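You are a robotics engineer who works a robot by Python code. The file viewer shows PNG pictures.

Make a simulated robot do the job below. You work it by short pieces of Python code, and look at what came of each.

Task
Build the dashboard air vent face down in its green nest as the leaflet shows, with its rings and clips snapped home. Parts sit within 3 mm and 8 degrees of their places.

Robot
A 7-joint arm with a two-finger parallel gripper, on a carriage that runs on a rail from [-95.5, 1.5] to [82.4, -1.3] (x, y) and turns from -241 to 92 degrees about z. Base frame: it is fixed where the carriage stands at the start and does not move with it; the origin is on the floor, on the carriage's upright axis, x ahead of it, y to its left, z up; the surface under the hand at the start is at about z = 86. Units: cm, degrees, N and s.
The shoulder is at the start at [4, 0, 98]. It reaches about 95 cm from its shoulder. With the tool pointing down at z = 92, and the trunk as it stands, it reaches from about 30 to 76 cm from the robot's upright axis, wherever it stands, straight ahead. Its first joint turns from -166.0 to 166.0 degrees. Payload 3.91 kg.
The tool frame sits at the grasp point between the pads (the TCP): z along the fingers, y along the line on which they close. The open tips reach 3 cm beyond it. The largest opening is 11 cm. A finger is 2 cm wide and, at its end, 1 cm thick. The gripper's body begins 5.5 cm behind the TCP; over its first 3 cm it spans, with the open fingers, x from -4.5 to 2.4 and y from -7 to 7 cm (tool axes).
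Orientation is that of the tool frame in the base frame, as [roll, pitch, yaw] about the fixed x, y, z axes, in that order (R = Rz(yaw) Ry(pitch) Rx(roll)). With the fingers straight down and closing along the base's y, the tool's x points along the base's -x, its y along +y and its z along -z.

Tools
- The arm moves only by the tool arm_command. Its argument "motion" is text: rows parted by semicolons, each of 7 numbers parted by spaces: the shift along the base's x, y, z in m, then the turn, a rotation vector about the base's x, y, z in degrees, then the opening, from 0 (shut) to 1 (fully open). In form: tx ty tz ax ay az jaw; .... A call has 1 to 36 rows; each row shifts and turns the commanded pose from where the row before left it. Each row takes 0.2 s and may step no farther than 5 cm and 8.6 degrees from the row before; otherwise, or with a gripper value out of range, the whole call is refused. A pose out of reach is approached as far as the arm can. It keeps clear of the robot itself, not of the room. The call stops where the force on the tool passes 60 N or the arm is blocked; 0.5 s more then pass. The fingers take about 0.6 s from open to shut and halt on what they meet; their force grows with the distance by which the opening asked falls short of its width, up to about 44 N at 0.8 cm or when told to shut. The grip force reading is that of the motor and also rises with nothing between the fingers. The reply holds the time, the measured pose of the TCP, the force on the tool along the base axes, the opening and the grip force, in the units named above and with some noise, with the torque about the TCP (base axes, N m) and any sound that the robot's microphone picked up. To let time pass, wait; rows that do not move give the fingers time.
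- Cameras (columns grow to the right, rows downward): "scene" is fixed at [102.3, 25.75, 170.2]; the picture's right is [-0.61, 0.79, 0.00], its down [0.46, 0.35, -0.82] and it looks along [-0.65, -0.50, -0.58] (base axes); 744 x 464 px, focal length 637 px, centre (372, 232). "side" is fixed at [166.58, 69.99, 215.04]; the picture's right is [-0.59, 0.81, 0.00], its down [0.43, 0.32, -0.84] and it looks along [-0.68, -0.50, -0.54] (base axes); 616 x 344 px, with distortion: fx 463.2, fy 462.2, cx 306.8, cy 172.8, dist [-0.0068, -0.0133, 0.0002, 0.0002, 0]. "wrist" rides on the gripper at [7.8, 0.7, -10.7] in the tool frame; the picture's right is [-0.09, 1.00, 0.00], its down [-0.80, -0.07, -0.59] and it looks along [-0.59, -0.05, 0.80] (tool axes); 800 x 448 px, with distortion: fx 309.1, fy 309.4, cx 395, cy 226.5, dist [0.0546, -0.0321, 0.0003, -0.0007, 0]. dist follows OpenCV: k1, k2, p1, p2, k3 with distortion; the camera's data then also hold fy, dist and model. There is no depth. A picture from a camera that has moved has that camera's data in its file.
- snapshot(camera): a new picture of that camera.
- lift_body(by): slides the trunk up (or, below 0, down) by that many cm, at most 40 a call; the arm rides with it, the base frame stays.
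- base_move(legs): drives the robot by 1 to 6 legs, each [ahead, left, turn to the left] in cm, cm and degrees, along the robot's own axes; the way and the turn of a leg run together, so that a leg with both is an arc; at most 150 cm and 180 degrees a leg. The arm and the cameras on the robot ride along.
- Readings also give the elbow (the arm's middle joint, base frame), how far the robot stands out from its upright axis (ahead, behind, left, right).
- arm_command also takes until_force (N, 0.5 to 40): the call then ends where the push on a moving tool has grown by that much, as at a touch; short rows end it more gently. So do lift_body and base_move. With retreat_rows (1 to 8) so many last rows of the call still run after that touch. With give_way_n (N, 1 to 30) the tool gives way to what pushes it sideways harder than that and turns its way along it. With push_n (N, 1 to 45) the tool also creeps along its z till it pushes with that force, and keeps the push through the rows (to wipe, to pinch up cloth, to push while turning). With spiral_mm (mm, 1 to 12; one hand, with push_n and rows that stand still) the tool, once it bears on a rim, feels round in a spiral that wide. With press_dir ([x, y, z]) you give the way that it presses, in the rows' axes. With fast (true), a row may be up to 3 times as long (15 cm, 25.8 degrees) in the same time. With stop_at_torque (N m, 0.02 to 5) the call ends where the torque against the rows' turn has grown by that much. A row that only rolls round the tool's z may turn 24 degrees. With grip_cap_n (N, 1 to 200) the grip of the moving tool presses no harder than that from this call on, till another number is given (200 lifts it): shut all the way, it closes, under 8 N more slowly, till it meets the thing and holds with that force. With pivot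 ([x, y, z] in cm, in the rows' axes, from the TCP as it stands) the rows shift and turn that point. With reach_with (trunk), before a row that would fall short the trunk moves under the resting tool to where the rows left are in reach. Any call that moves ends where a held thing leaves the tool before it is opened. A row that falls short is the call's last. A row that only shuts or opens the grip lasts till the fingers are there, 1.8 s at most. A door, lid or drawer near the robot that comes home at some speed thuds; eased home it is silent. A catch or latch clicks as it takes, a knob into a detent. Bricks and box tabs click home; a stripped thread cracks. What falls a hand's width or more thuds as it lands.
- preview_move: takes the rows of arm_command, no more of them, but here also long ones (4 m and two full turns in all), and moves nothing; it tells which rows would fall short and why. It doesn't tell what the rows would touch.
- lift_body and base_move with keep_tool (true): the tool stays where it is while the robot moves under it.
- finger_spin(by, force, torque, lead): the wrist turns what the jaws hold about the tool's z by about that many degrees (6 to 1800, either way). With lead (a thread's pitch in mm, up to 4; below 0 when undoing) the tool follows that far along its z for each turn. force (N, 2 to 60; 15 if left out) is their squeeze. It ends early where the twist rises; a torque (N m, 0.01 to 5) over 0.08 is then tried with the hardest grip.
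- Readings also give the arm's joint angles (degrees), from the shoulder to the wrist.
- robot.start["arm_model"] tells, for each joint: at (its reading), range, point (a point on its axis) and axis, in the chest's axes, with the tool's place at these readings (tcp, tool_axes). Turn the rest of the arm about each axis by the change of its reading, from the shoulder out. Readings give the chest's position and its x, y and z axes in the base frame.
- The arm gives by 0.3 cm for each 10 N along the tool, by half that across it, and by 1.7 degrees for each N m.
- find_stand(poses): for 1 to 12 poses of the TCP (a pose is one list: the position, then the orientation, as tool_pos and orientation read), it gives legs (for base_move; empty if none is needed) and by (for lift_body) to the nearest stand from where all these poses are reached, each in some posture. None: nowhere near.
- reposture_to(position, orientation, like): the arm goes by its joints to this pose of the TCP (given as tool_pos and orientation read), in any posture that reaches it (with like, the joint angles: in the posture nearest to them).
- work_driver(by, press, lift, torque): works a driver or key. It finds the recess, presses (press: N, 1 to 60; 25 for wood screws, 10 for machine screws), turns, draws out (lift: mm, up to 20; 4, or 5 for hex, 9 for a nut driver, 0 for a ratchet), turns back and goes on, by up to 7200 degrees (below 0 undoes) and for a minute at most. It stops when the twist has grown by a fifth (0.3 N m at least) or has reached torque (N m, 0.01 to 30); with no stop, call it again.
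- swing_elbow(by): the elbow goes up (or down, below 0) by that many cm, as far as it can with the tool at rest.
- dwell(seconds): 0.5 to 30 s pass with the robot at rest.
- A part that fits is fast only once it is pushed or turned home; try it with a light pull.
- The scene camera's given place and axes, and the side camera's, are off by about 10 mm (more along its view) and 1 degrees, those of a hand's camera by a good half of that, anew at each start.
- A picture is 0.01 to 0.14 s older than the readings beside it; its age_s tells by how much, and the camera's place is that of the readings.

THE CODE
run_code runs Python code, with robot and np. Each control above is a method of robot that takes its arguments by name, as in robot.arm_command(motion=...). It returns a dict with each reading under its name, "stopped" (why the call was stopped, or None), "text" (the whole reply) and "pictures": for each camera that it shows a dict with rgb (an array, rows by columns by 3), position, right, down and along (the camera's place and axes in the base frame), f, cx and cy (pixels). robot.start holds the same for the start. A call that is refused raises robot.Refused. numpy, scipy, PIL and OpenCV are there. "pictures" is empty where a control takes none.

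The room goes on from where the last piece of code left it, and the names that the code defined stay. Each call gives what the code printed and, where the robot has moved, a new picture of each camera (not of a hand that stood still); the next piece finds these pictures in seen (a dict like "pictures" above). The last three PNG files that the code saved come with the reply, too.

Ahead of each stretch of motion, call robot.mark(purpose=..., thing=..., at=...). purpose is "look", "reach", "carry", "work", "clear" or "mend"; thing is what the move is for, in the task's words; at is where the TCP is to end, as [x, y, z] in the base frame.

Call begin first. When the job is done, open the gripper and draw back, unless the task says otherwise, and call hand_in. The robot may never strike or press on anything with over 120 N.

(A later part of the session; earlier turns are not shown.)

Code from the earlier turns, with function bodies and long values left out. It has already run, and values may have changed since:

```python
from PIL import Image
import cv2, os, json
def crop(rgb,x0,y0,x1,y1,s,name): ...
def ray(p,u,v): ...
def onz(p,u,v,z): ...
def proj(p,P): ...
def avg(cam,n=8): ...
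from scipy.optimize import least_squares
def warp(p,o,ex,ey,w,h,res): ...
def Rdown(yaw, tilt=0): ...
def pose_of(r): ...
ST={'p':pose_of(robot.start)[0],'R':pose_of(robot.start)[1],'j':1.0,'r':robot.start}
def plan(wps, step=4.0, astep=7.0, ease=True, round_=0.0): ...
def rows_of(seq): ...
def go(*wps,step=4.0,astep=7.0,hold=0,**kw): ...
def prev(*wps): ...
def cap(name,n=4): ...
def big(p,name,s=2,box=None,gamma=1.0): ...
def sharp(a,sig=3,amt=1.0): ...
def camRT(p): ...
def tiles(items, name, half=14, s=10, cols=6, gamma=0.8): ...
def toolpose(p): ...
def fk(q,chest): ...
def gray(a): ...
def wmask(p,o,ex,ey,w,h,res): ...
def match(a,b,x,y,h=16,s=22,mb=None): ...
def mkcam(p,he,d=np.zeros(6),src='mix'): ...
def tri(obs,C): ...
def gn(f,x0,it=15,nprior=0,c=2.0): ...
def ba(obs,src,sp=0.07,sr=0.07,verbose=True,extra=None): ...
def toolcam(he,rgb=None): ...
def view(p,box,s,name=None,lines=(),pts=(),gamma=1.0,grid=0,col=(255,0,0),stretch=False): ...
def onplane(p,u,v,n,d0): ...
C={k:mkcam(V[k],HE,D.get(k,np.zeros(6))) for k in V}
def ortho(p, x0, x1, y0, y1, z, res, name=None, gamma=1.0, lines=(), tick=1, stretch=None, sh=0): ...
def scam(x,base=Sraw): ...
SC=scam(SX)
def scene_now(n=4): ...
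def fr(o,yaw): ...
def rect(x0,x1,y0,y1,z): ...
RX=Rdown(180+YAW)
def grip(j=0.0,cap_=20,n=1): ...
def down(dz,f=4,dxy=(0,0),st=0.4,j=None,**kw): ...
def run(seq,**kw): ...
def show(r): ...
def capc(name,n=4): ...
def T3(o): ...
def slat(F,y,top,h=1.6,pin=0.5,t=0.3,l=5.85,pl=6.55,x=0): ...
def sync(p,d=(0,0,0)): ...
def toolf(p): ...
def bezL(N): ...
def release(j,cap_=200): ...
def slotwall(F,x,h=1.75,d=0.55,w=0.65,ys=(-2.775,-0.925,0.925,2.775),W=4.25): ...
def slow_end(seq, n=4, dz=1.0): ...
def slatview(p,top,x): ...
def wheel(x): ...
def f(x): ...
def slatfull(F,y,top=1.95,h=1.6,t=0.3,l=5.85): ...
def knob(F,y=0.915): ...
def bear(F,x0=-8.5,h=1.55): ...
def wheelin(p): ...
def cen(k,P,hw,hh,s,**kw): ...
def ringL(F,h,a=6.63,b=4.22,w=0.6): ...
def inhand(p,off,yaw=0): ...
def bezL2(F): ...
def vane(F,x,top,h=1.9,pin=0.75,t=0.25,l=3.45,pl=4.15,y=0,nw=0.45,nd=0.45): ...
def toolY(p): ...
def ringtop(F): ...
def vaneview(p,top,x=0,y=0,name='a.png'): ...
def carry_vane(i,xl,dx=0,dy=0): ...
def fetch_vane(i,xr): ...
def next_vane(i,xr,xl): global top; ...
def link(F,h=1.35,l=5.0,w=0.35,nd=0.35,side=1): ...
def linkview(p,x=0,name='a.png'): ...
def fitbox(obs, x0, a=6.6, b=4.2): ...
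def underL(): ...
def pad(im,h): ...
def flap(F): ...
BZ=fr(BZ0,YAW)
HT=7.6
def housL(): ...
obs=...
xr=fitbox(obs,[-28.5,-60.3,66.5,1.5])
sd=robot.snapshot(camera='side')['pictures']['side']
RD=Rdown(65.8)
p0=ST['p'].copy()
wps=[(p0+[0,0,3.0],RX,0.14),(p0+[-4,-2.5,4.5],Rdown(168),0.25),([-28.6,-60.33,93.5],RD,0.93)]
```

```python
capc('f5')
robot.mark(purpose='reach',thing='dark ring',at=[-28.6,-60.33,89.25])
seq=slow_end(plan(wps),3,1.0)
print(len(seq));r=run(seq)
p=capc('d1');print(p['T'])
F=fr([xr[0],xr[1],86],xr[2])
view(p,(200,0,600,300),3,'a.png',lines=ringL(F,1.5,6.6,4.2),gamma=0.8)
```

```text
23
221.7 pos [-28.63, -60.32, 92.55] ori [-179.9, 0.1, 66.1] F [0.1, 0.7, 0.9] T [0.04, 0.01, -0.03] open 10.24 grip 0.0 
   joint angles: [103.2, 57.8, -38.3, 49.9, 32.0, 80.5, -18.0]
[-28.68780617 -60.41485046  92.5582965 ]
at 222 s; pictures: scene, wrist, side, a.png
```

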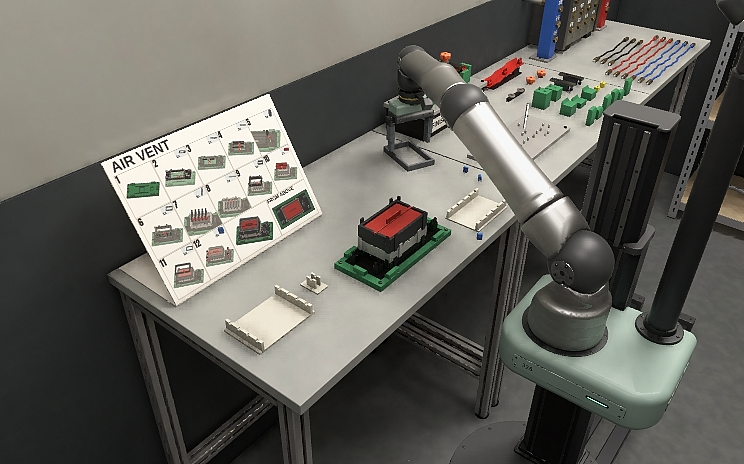

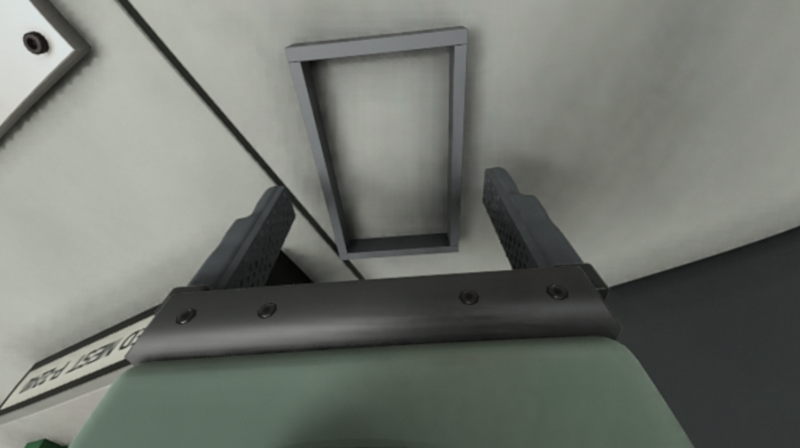

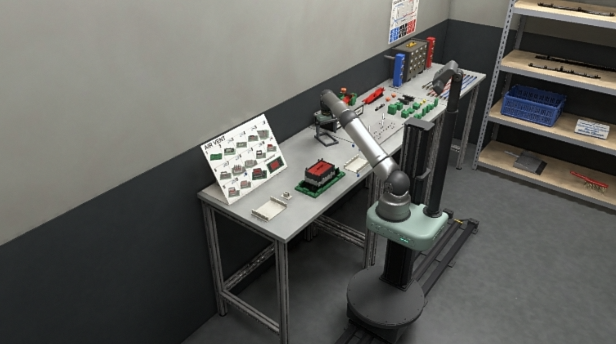

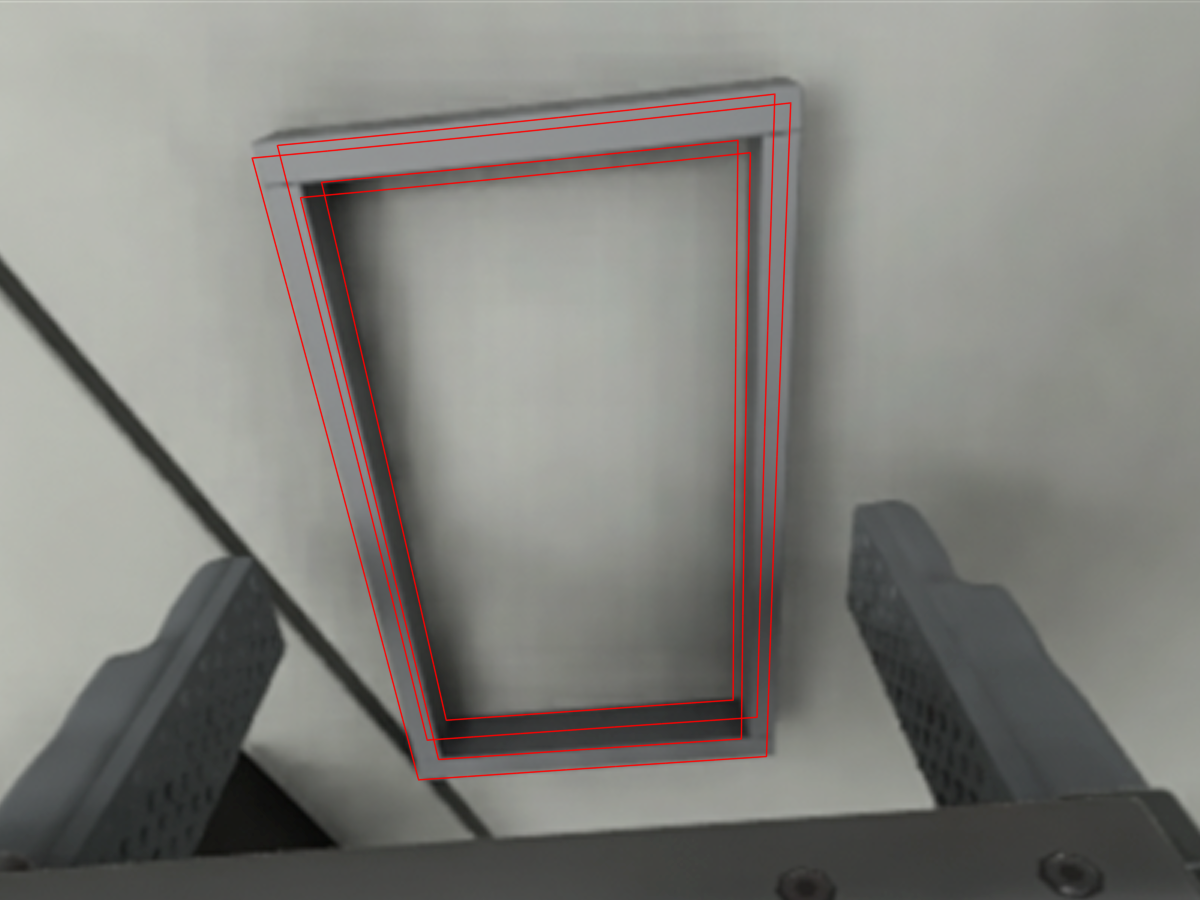

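```python
p=C['d1']
tiles([('a',p,284.5,47.7),('b',p,467.3,28.7),('c',p,457.7,251.3),('d',p,340,259.3),('e',p,300.7,61.7),('f',p,454,45.7)],'a.png',half=10,s=16,cols=3)
o=[(p,(1,1,1),(284.5,47.7)),(p,(1,-1,1),(467.3,28.7)),(p,(-1,-1,1),(457.7,251.3)),(p,(-1,1,1),(340,259.3))]
x2=fitbox(o,xr)
x2=fitbox(o,xr,6.63,4.22)
print(p['T'],p['TR'].as_euler('xyz',degrees=True))
```

```text
[-28.4  -60.19  65.79   1.67] [-0.2 -0.1  0.1  0.1 -0.1  0.   0.2 -0.1]
[-28.42 -60.22  65.79   1.6 ] [-0.2 -0.1  0.1  0.1 -0.   0.   0.2 -0.1]
[-28.68780617 -60.41485046  92.5582965 ] [-1.79909038e+02  5.55744910e-02  6.60686438e+01]
at 222 s; pictures: a.png
```

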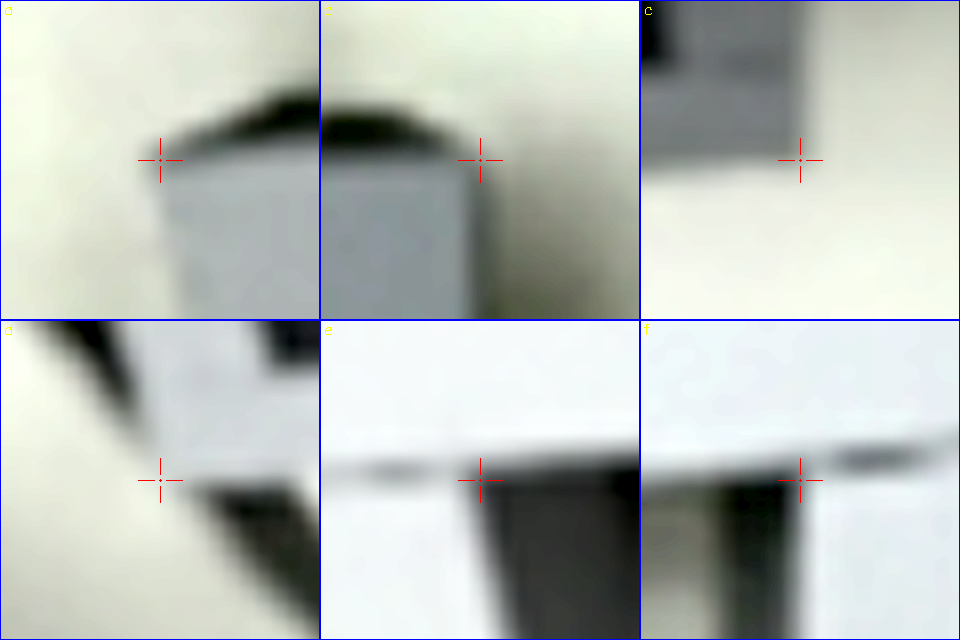

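```python
seq=slow_end(plan([([-28.39,-60.19,90.3],Rdown(65.65),0.88)],step=1.5),3,1.05)
r=run(seq)
r=grip(0.0,40)
p=capc('d2');print(p['T'])
view(p,(200,0,600,300),3,'a.png',lines=inhandL(p) if False else [inhand(p,[0,0,-(p['T'][2]-86)])(L) for L in ringL(lambda L:np.array(L,float),1.5,6.6,4.2)],gamma=0.8)
```

```text
223.0 pos [-28.38, -60.08, 89.39] ori [-179.9, -0.1, 65.8] F [-0.1, 0.3, -0.4] T [0.0, -0.02, 0.0] open 9.68 grip 0.1 
   joint angles: [102.4, 58.5, -37.7, 53.9, 32.3, 76.3, -18.7]
224.1 pos [-28.38, -60.12, 89.4] ori [-179.8, 0.0, 65.8] F [-0.5, 0.7, 0.4] T [0.0, 0.0, -0.01] open 8.27 grip 43.8 
   mean force: [-0.09, -0.17, 0.17] | joint angles: [102.4, 58.6, -37.7, 53.7, 32.3, 76.3, -18.6]
[-28.44901417 -60.21628028  89.36211901]
at 224 s; pictures: scene, wrist, side, a.png
```

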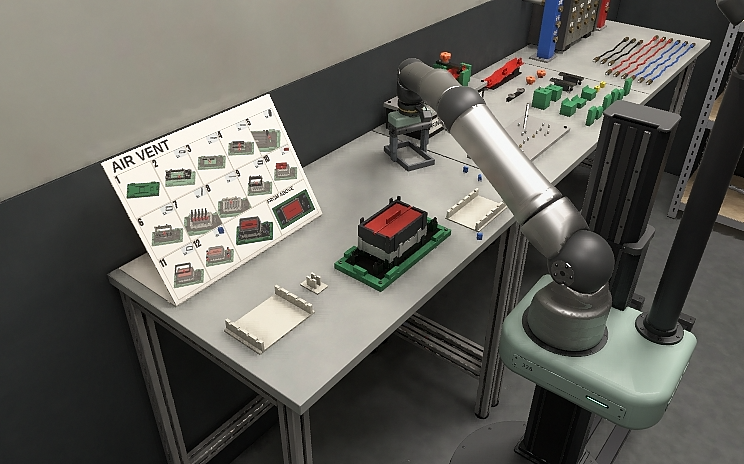

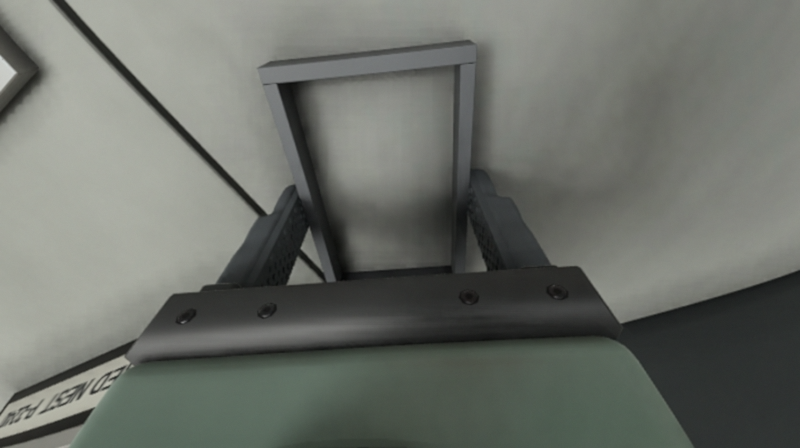

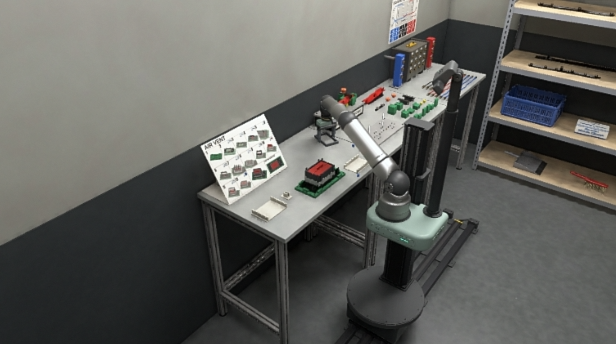

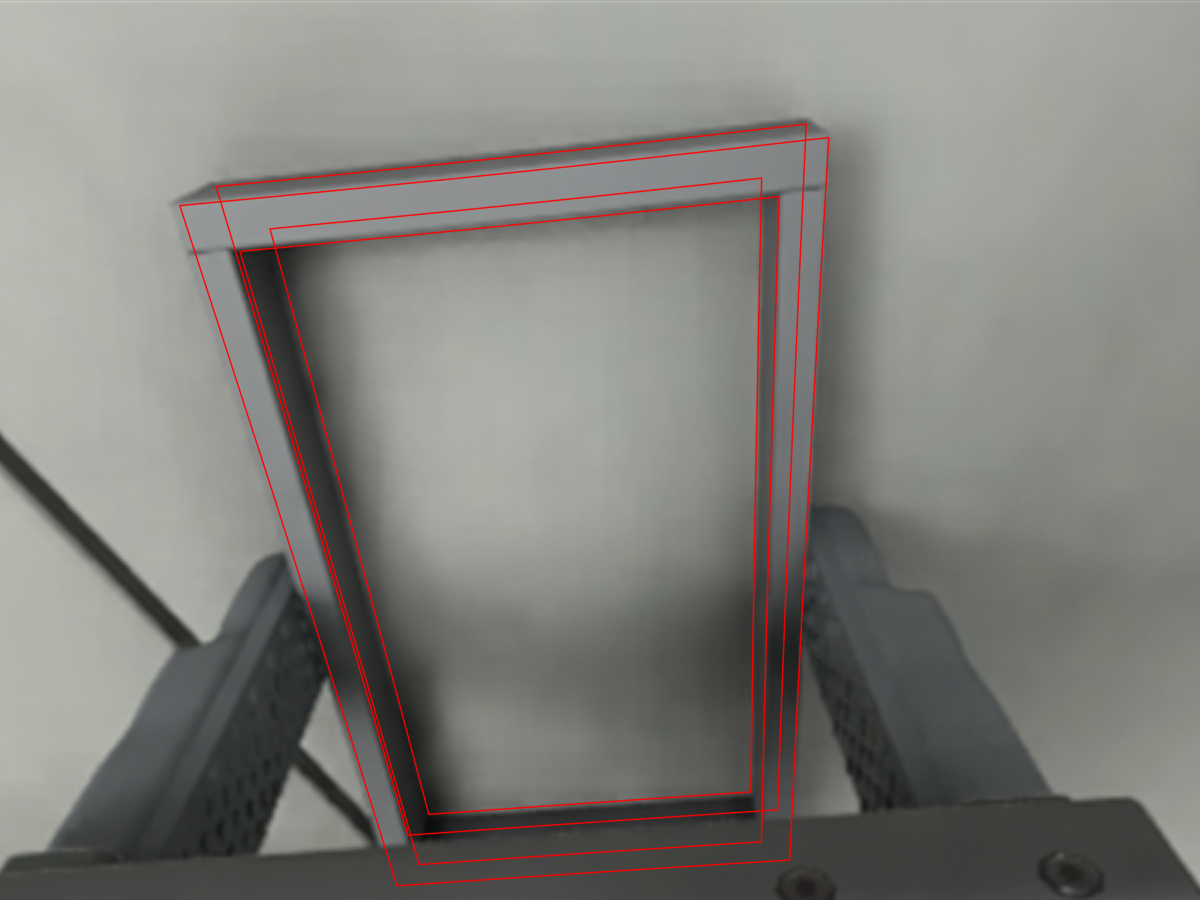

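```python
robot.mark(purpose='carry',thing='dark ring',at=[9.85,-37.9,98.35])
p0=ST['p'].copy()
wps=[(p0+[0.2,0.1,2.5],Rdown(65.65),0),([-24,-57,96],Rdown(82),0),([-7,-46.5,101.5],Rdown(140),0),([9.85,-37.87,101.2],RX,0)]
seq=slow_end(plan(wps),4,1.25);print(len(seq))
r=run(seq)
p=capc('d3');print(p['T'])
I=lambda L:np.array(L,float)
a=view(p,(220,10,540,290),3.5,None,lines=housL()+[BZ(rect(-6.6,6.6,-4.2,4.2,HT))],gamma=0.6)
Image.fromarray(a).save('a.png')
view(p,(220,10,540,290),3.5,'b.png',gamma=0.6,grid=20)
```

```text
25
229.6 pos [9.85, -38.01, 99.92] ori [179.8, 0.0, 179.4] F [0.8, -0.1, -0.1] T [-0.03, -0.04, -0.01] open 8.27 grip 44.1 
   joint angles: [64.6, 3.0, -17.2, 118.0, 1.1, 59.3, -81.6]
[  9.86093625 -37.93294055  99.98133961]
at 230 s; pictures: scene, wrist, side, a.png, b.png
```

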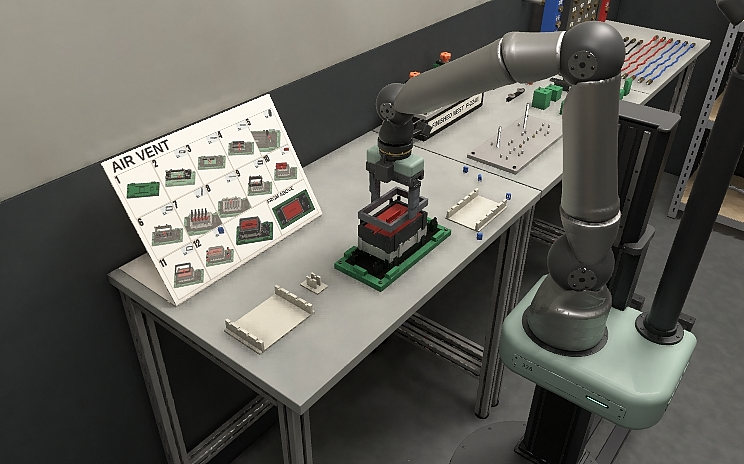

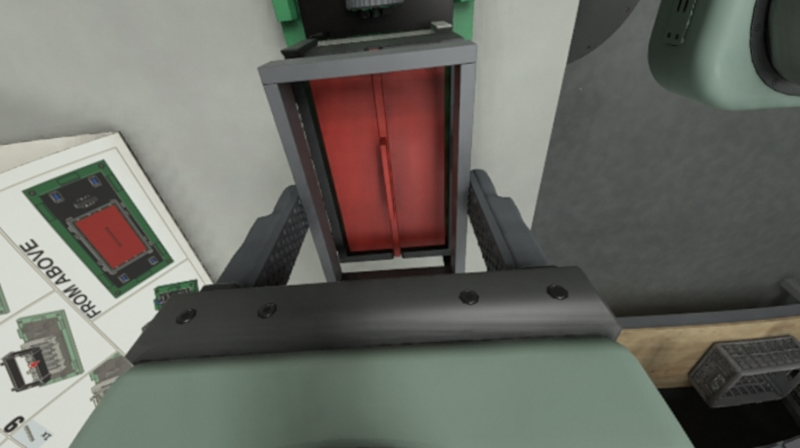

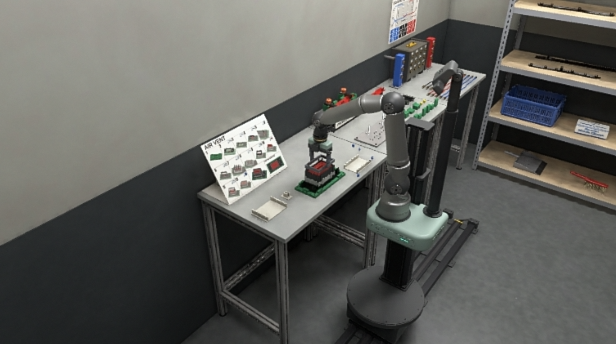

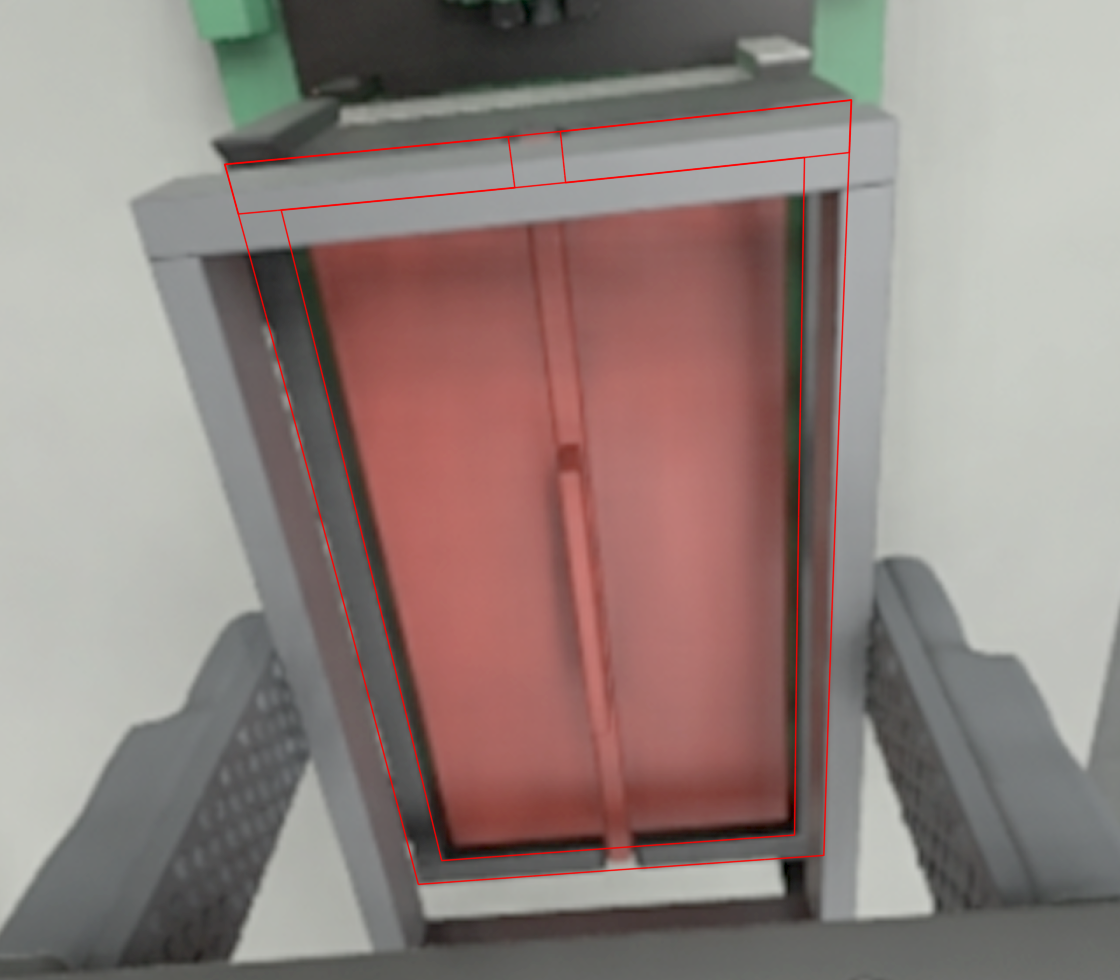

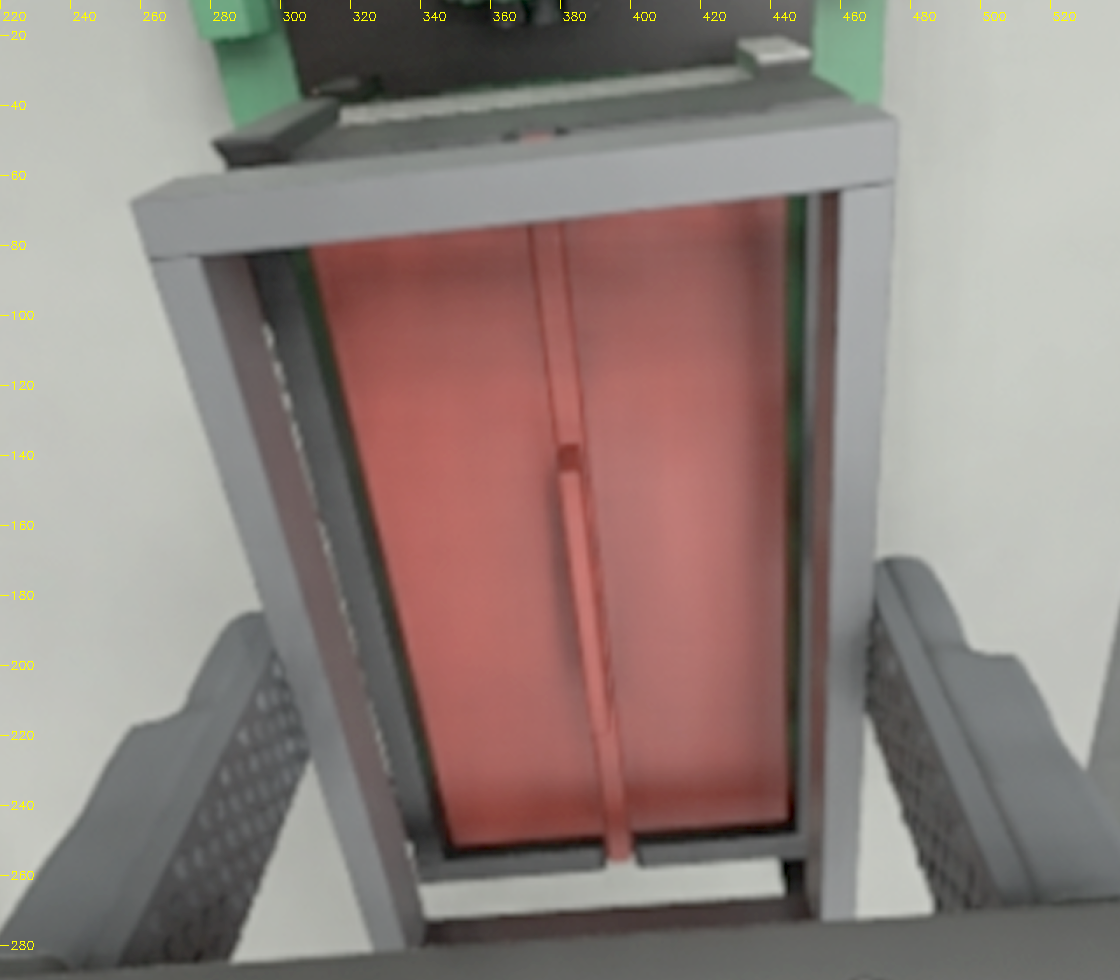

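```python
print(BZ([0,0,0]),ST['p'])
p=C['d3']
def fitF(obs,x0,fixz=None):
    def f(x):
        F=fr([x[0],x[1],x[3] if fixz is None else fixz],x[2]);return np.concatenate([proj(c,F(L))[0]-uv for c,L,uv in obs])
    s=least_squares(f,x0);print(s.x.round(2),s.fun.round(1));return s.x
ro=[(p,(-6.62,-4.21,0),(258,67.6)),(p,(-6.62,4.21,0),(475.7,43.3)),(p,(-6.02,-3.61,0),(277.5,83.2)),(p,(-6.02,3.61,0),(459.5,64))]
fitF(ro,[9.85,-37.9,-0.85,98.2]);fitF(ro,[9.85,-37.9,-0.85,98.2],p['T'][2]-3.36+1.6)
ho=[(p,(6,-3.6,0),(346.3,255)),(p,(6,3.6,0),(447.6,247.5)),(p,(6.6,-0.35,0),(392.5,257.8)),(p,(6.6,0.35,0),(402,257.2)),(p,(-6.6,-0.35,0),(365,48.7)),(p,(-6.6,0.35,0),(381.5,46.8))]
fitF(ho,[9.85,-37.9,-0.85,95]);fitF(ho,[9.85,-37.9,-0.85,95],95.0)
tiles([(str(i),c,*uv) for i,(c,L,uv) in enumerate(ro+ho)],'a.png',half=8,s=14,cols=5)
```

```text
[  9.9  -37.87  87.4 ] [  9.85 -37.87  99.95]
[  9.82 -37.93  -0.39  98.18] [-0.4  0.2  0.2  0.4  0.4 -0.1 -0.2 -0.4]
[  9.82 -37.93  -0.38  98.2 ] [-0.7  0.2  0.5  0.4  0.2 -0.   0.  -0.4]
[  9.89 -37.84  -0.83  94.93] [ 0.3 -0.  -0.4  0.1 -0.   0.1  0.1  0.   0.8 -0.3 -0.9  0.1]
[  9.87 -37.83  -0.84  95.  ] [ 0.2  0.4 -0.2  0.6 -0.   0.6  0.1  0.5  0.7 -0.6 -0.9 -0.3]
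at 230 s; pictures: a.png
```

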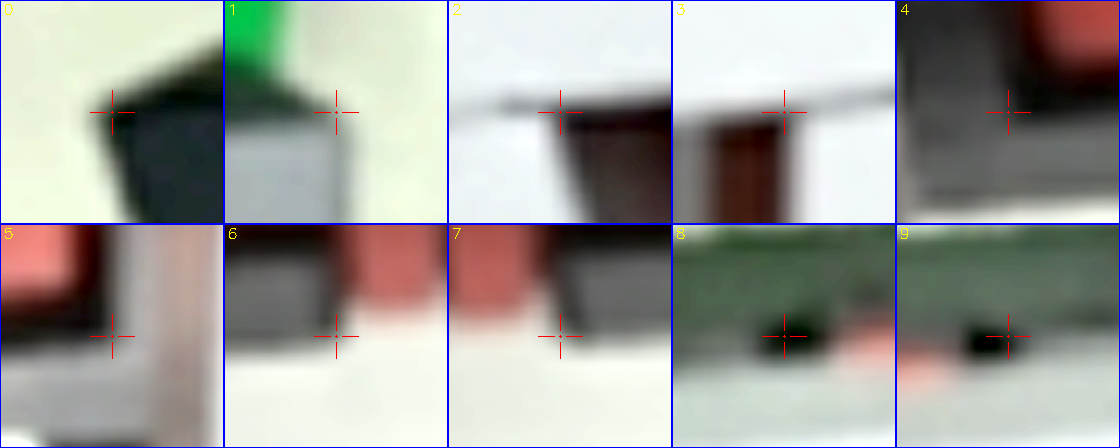

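```python
r=down(1.85,5,(0.04,0.05),st=0.2)
print(r['text'][-400:])
p=capc('d4');print(p['T'])
view(p,(220,10,540,290),3.5,'a.png',gamma=0.6,grid=20)
```

```text
232.1 pos [9.85, -38.03, 98.47] ori [-180.0, 0.0, 179.3] F [0.2, 1.5, -0.2] T [-0.15, 0.04, -0.01] open 8.27 grip 43.8 STOP
   joint angles: [64.5, 4.0, -17.3, 119.8, 1.4, 56.4, -81.8] | heard: snap | stopped in row 10: the force on the tool changed by as much as was asked; the commanded pose now lies on the r
 [250.0, -90.0]
trunk travel left (down, up): [-42.5, 16.5]
robot x, y, heading: [0.23, 0.29, 0.3]
stands out: [103.6, 116.7, 22.0, 43.6]
chest position: [0.03, -0.02, 98.13]
chest axes: [[1.0, 0.0, 0.0], [0.0, 1.0, 0.0], [0.0, 0.0, 1.0]]
heard: snap
stopped in row 10: the force on the tool changed by as much as was asked; the commanded pose now lies on the row's line, as far along as the tool got
[  9.81127913 -37.9263145   98.42746769]
at 232 s; pictures: scene, wrist, side, a.png
```

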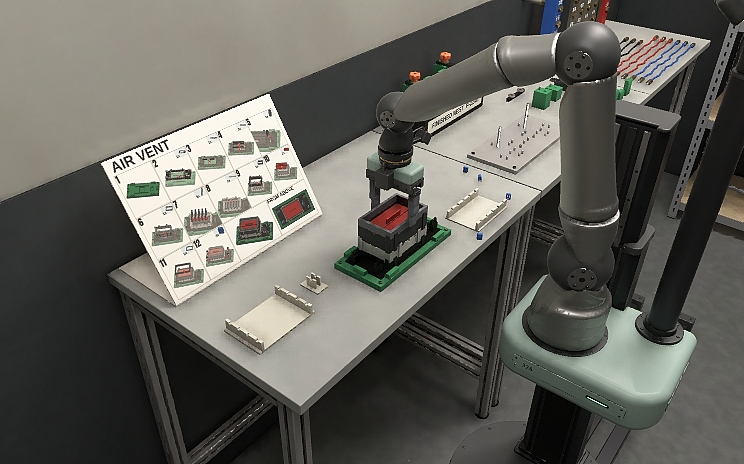

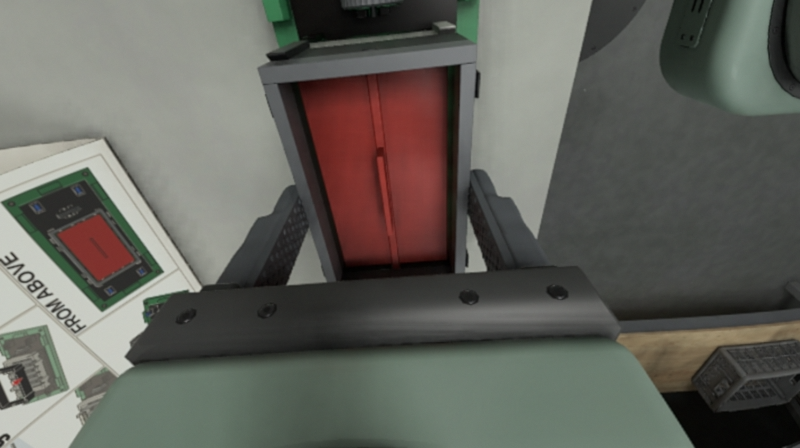

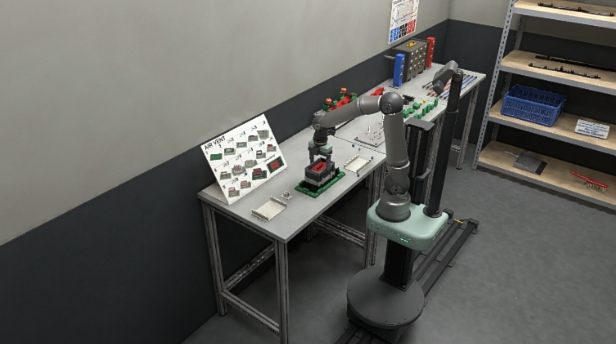

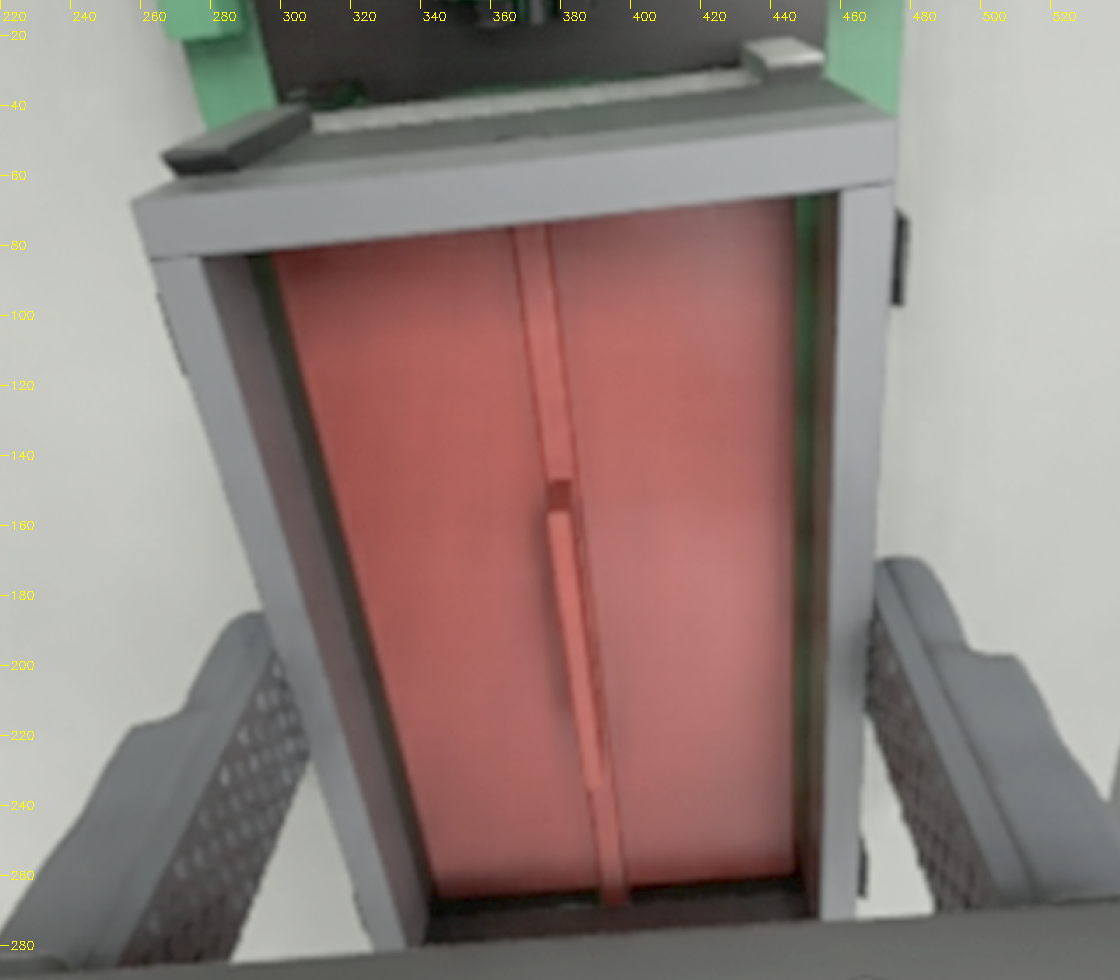

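```python
robot.mark(purpose='work',thing='dark ring',at=[9.87,-37.87,98.3])
r=down(1.0,20,st=0.2)
z0=r['tool_pos'][2]
p0=ST['p'].copy()
seq=[(np.array([p0[0],p0[1],z0+d]),ST['R'],0.0) for d in (0.15,0.3,0.42,0.42,0.42,0.42)]
r=run(seq)
p=capc('d5');print(p['T'])
a=view(C['d4'],(220,0,540,140),3.5,None,gamma=0.6,grid=20);b=view(p,(220,0,540,140),3.5,None,gamma=0.6,grid=20)
Image.fromarray(np.vstack([a,b])).save('a.png')
```

```text
233.8 pos [9.87, -38.02, 98.47] ori [-179.9, 0.0, 179.3] F [0.9, -0.1, -0.7] T [-0.16, 0.03, -0.03] open 8.27 grip 43.6 STOP
   joint angles: [64.4, 3.9, -17.4, 119.8, 1.4, 56.4, -81.7] | stopped in row 5: the force on the tool changed by as much as was asked; the commanded pose now lies on the ro
235.0 pos [10.08, -37.89, 98.71] ori [-179.9, 0.1, 179.3] F [-0.4, -1.4, -4.4] T [-0.19, -0.05, 0.02] open 8.27 grip 44.4 
   mean force: [0.19, -1.3, -4.38] | joint angles: [64.3, 3.6, -17.4, 119.5, 1.4, 56.9, -81.8]
[ 10.00845982 -37.84498413  98.73586102]
at 235 s; pictures: scene, wrist, side, a.png
```

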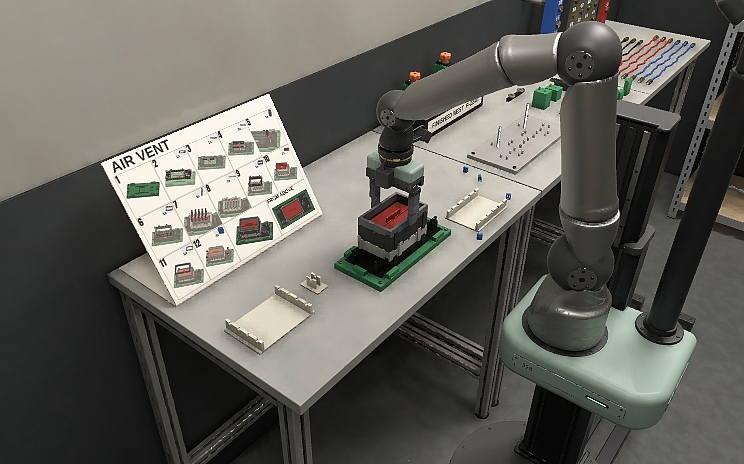

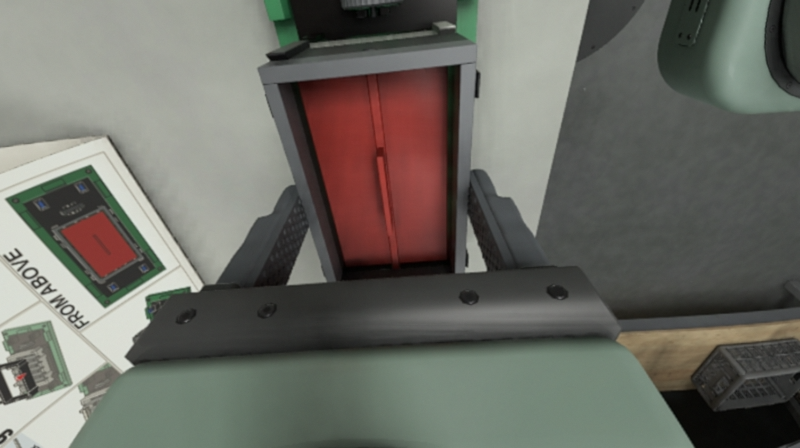

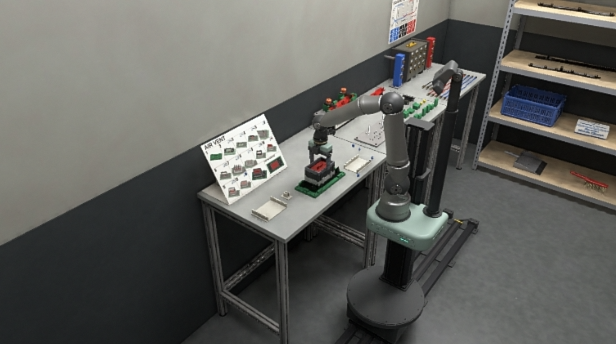

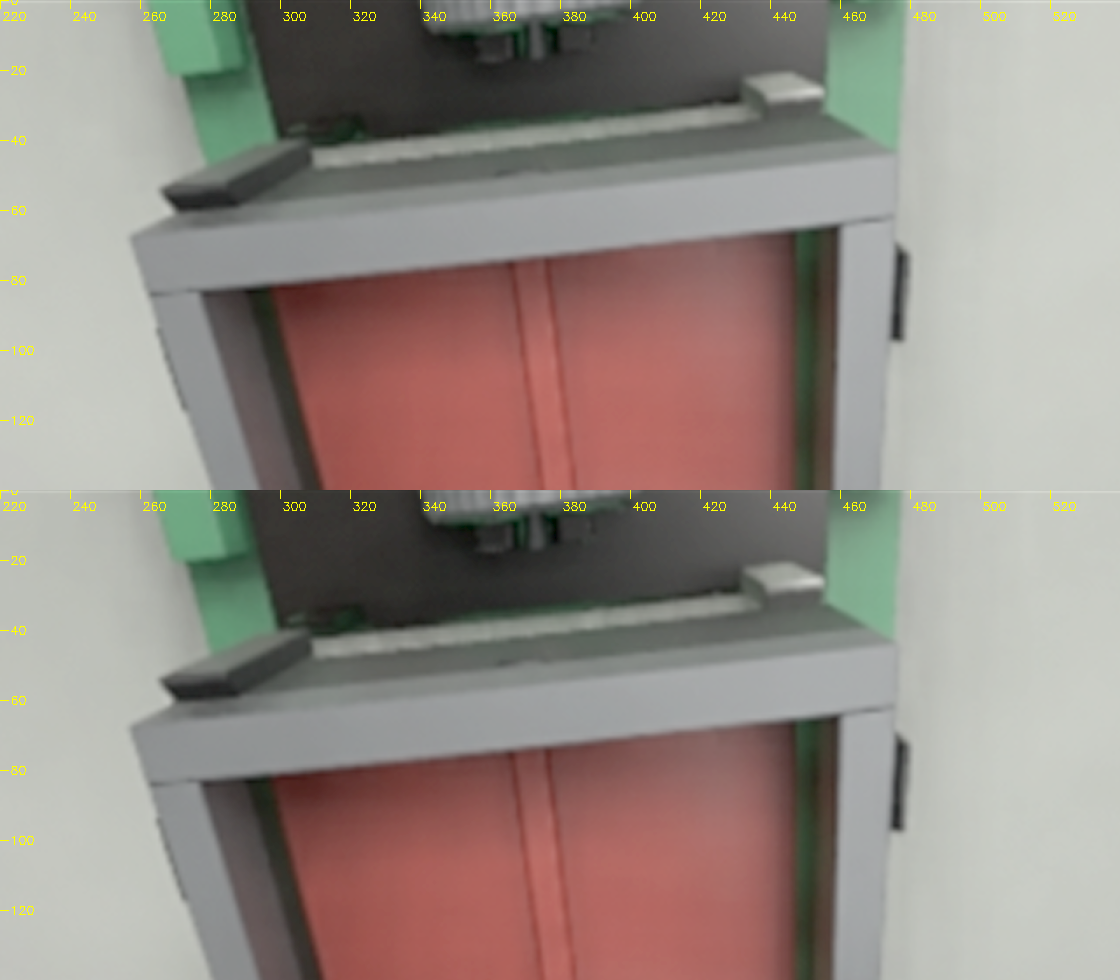

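```python
r=down(0.8,5,(-0.03,0),st=0.2)
robot.mark(purpose='clear',thing='dark ring',at=[9.87,-37.87,101])
r=release(0.88)
p=capc('d6');print(p['T'])
CL0=[(-5.2,-25.3),(-25.5,-28.5),(-29,-39),(-30.5,-44)]
for uv in [(479,238.5),(508,198.5),(479,180.5),(465,172)]: print(onz(SC,*uv,86).round(2))
CL0=[onz(SC,*uv,86.7) for uv in [(479,236),(508,196),(479,177.5),(465,169)]]
for P in CL0:
    L=[]
    for k in C:
        if k in('SC','sc10'):continue
        uv=proj(C[k],P)[0];d=np.array(P)-C[k]['position']
        if d@C[k]['along']>0.3*np.linalg.norm(d) and 5<uv[0]<795 and 5<uv[1]<440 and not(130<uv[0]<650 and uv[1]>275): L.append((round(float(np.linalg.norm(d)),1),k,tuple(int(t) for t in uv)))
    print(np.round(P,2),sorted(L)[:12])
```

```text
236.5 pos [9.96, -37.87, 98.42] ori [-179.9, 0.0, 179.3] F [-0.7, -0.1, 0.0] T [-0.16, 0.01, -0.02] open 8.27 grip 44.2 STOP
   joint angles: [64.3, 4.0, -17.5, 119.8, 1.4, 56.4, -81.7] | stopped in row 4: the force on the tool changed by as much as was asked; the commanded pose now lies on the ro
237.0 pos [9.96, -37.87, 98.42] ori [-179.9, 0.0, 179.3] F [1.0, -0.4, 0.2] T [0.03, -0.01, 0.04] open 9.67 grip 0.0 
   mean force: [-0.08, 0.22, 0.12] | joint angles: [64.3, 4.0, -17.5, 119.8, 1.4, 56.3, -81.7]
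[  9.94581551 -37.87293034  98.37518982]
[ -6.8  -25.46  86.  ]
[-26.23 -28.4   86.  ]
[-29.51 -38.54  86.  ]
[-31.11 -43.71  86.  ]
[ -6.75 -25.51  86.7 ] [(16.1, 'v1c', (452, 49)), (16.8, 'v2a', (511, 40)), (17.5, 'v3a', (576, 37)), (18.4, 'v1a', (450, 45)), (18.9, 'v4a', (635, 25)), (20.3, 'v5a', (697, 25)), (21.0, 'bez5', (430, 165)), (21.0, 's1e', (436, 145)), (23.2, 's2d', (522, 10)), (24.5, 's3d', (430, 171)), (24.8, 's3f', (468, 113)), (30.8, 'f2', (665, 313))]
[-26.22 -28.49  86.7 ] [(17.9, 'v5a', (275, 141)), (19.0, 'v4a', (224, 142)), (20.3, 'v3a', (178, 151)), (22.1, 'v2a', (130, 150)), (23.8, 'v1c', (81, 157)), (25.2, 'v1a', (118, 141)), (40.1, 'v4e', (43, 138)), (42.1, 'v3e', (82, 154)), (42.4, 'w6', (64, 105)), (42.8, 'v3d', (12, 126)), (43.3, 'v6', (191, 139)), (44.3, 'v2e', (154, 173))]
[-29.77 -38.76  86.7 ] [(31.3, 'v1a', (157, 272))]
[-31.4  -43.96  86.7 ] [(42.0, 'w3', (8, 264))]
at 237 s; pictures: scene, wrist, side
```

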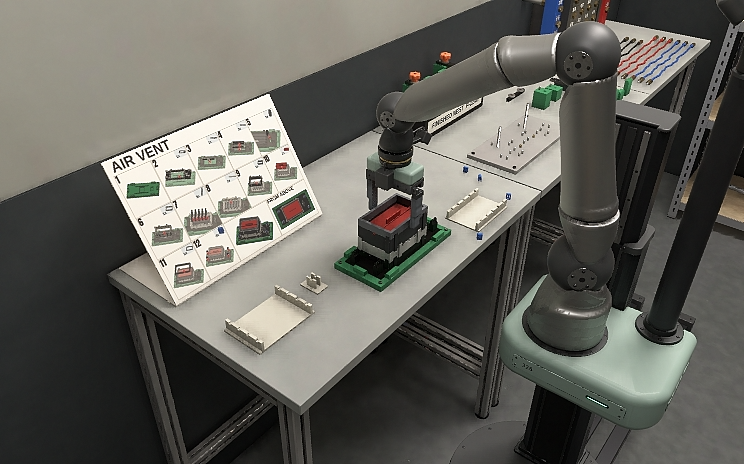

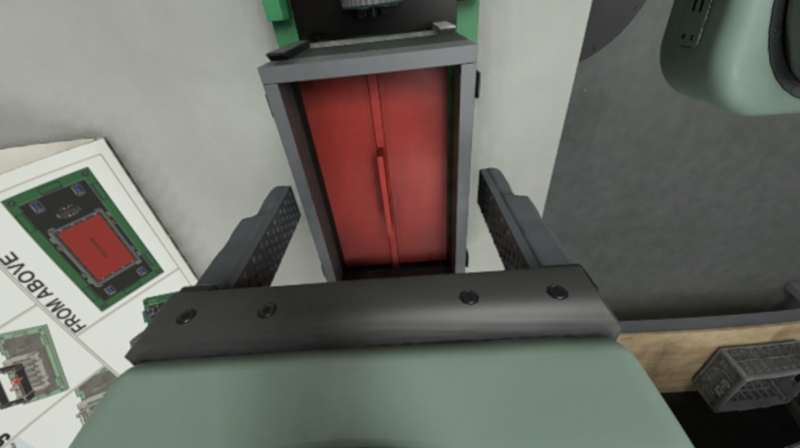

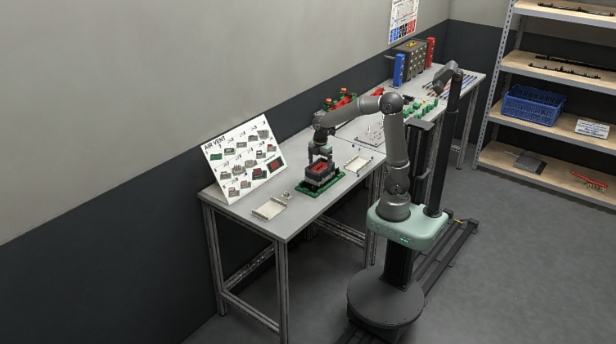

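```python
def mont(items,name,cols,hw=24,hh=24,s=8,**kw):
    T=[]
    for k,P,*ex in items:
        a=cen(k,P,hw,hh,s,grid=10,**({'lines':ex[0]} if ex else {}),**kw);cv2.putText(a,k,(a.shape[1]-50,a.shape[0]-8),0,0.5,(255,0,255),1);T.append(a)
    while len(T)%cols:T.append(np.zeros_like(T[0]))
    Image.fromarray(np.vstack([np.hstack(T[i:i+cols]) for i in range(0,len(T),cols)])).save(name)
mont([(k,CL0[0]) for k in ['v1c','v2a','v3a','v4a','v5a','f2']],'a.png',3,26,26,8,gamma=0.7)
mont([(k,CL0[1]) for k in ['v5a','v4a','v3a','v2a','v1c','v4e']],'b.png',3,26,26,8,gamma=0.7)
```

```text
at 237 s; pictures: a.png, b.png
```

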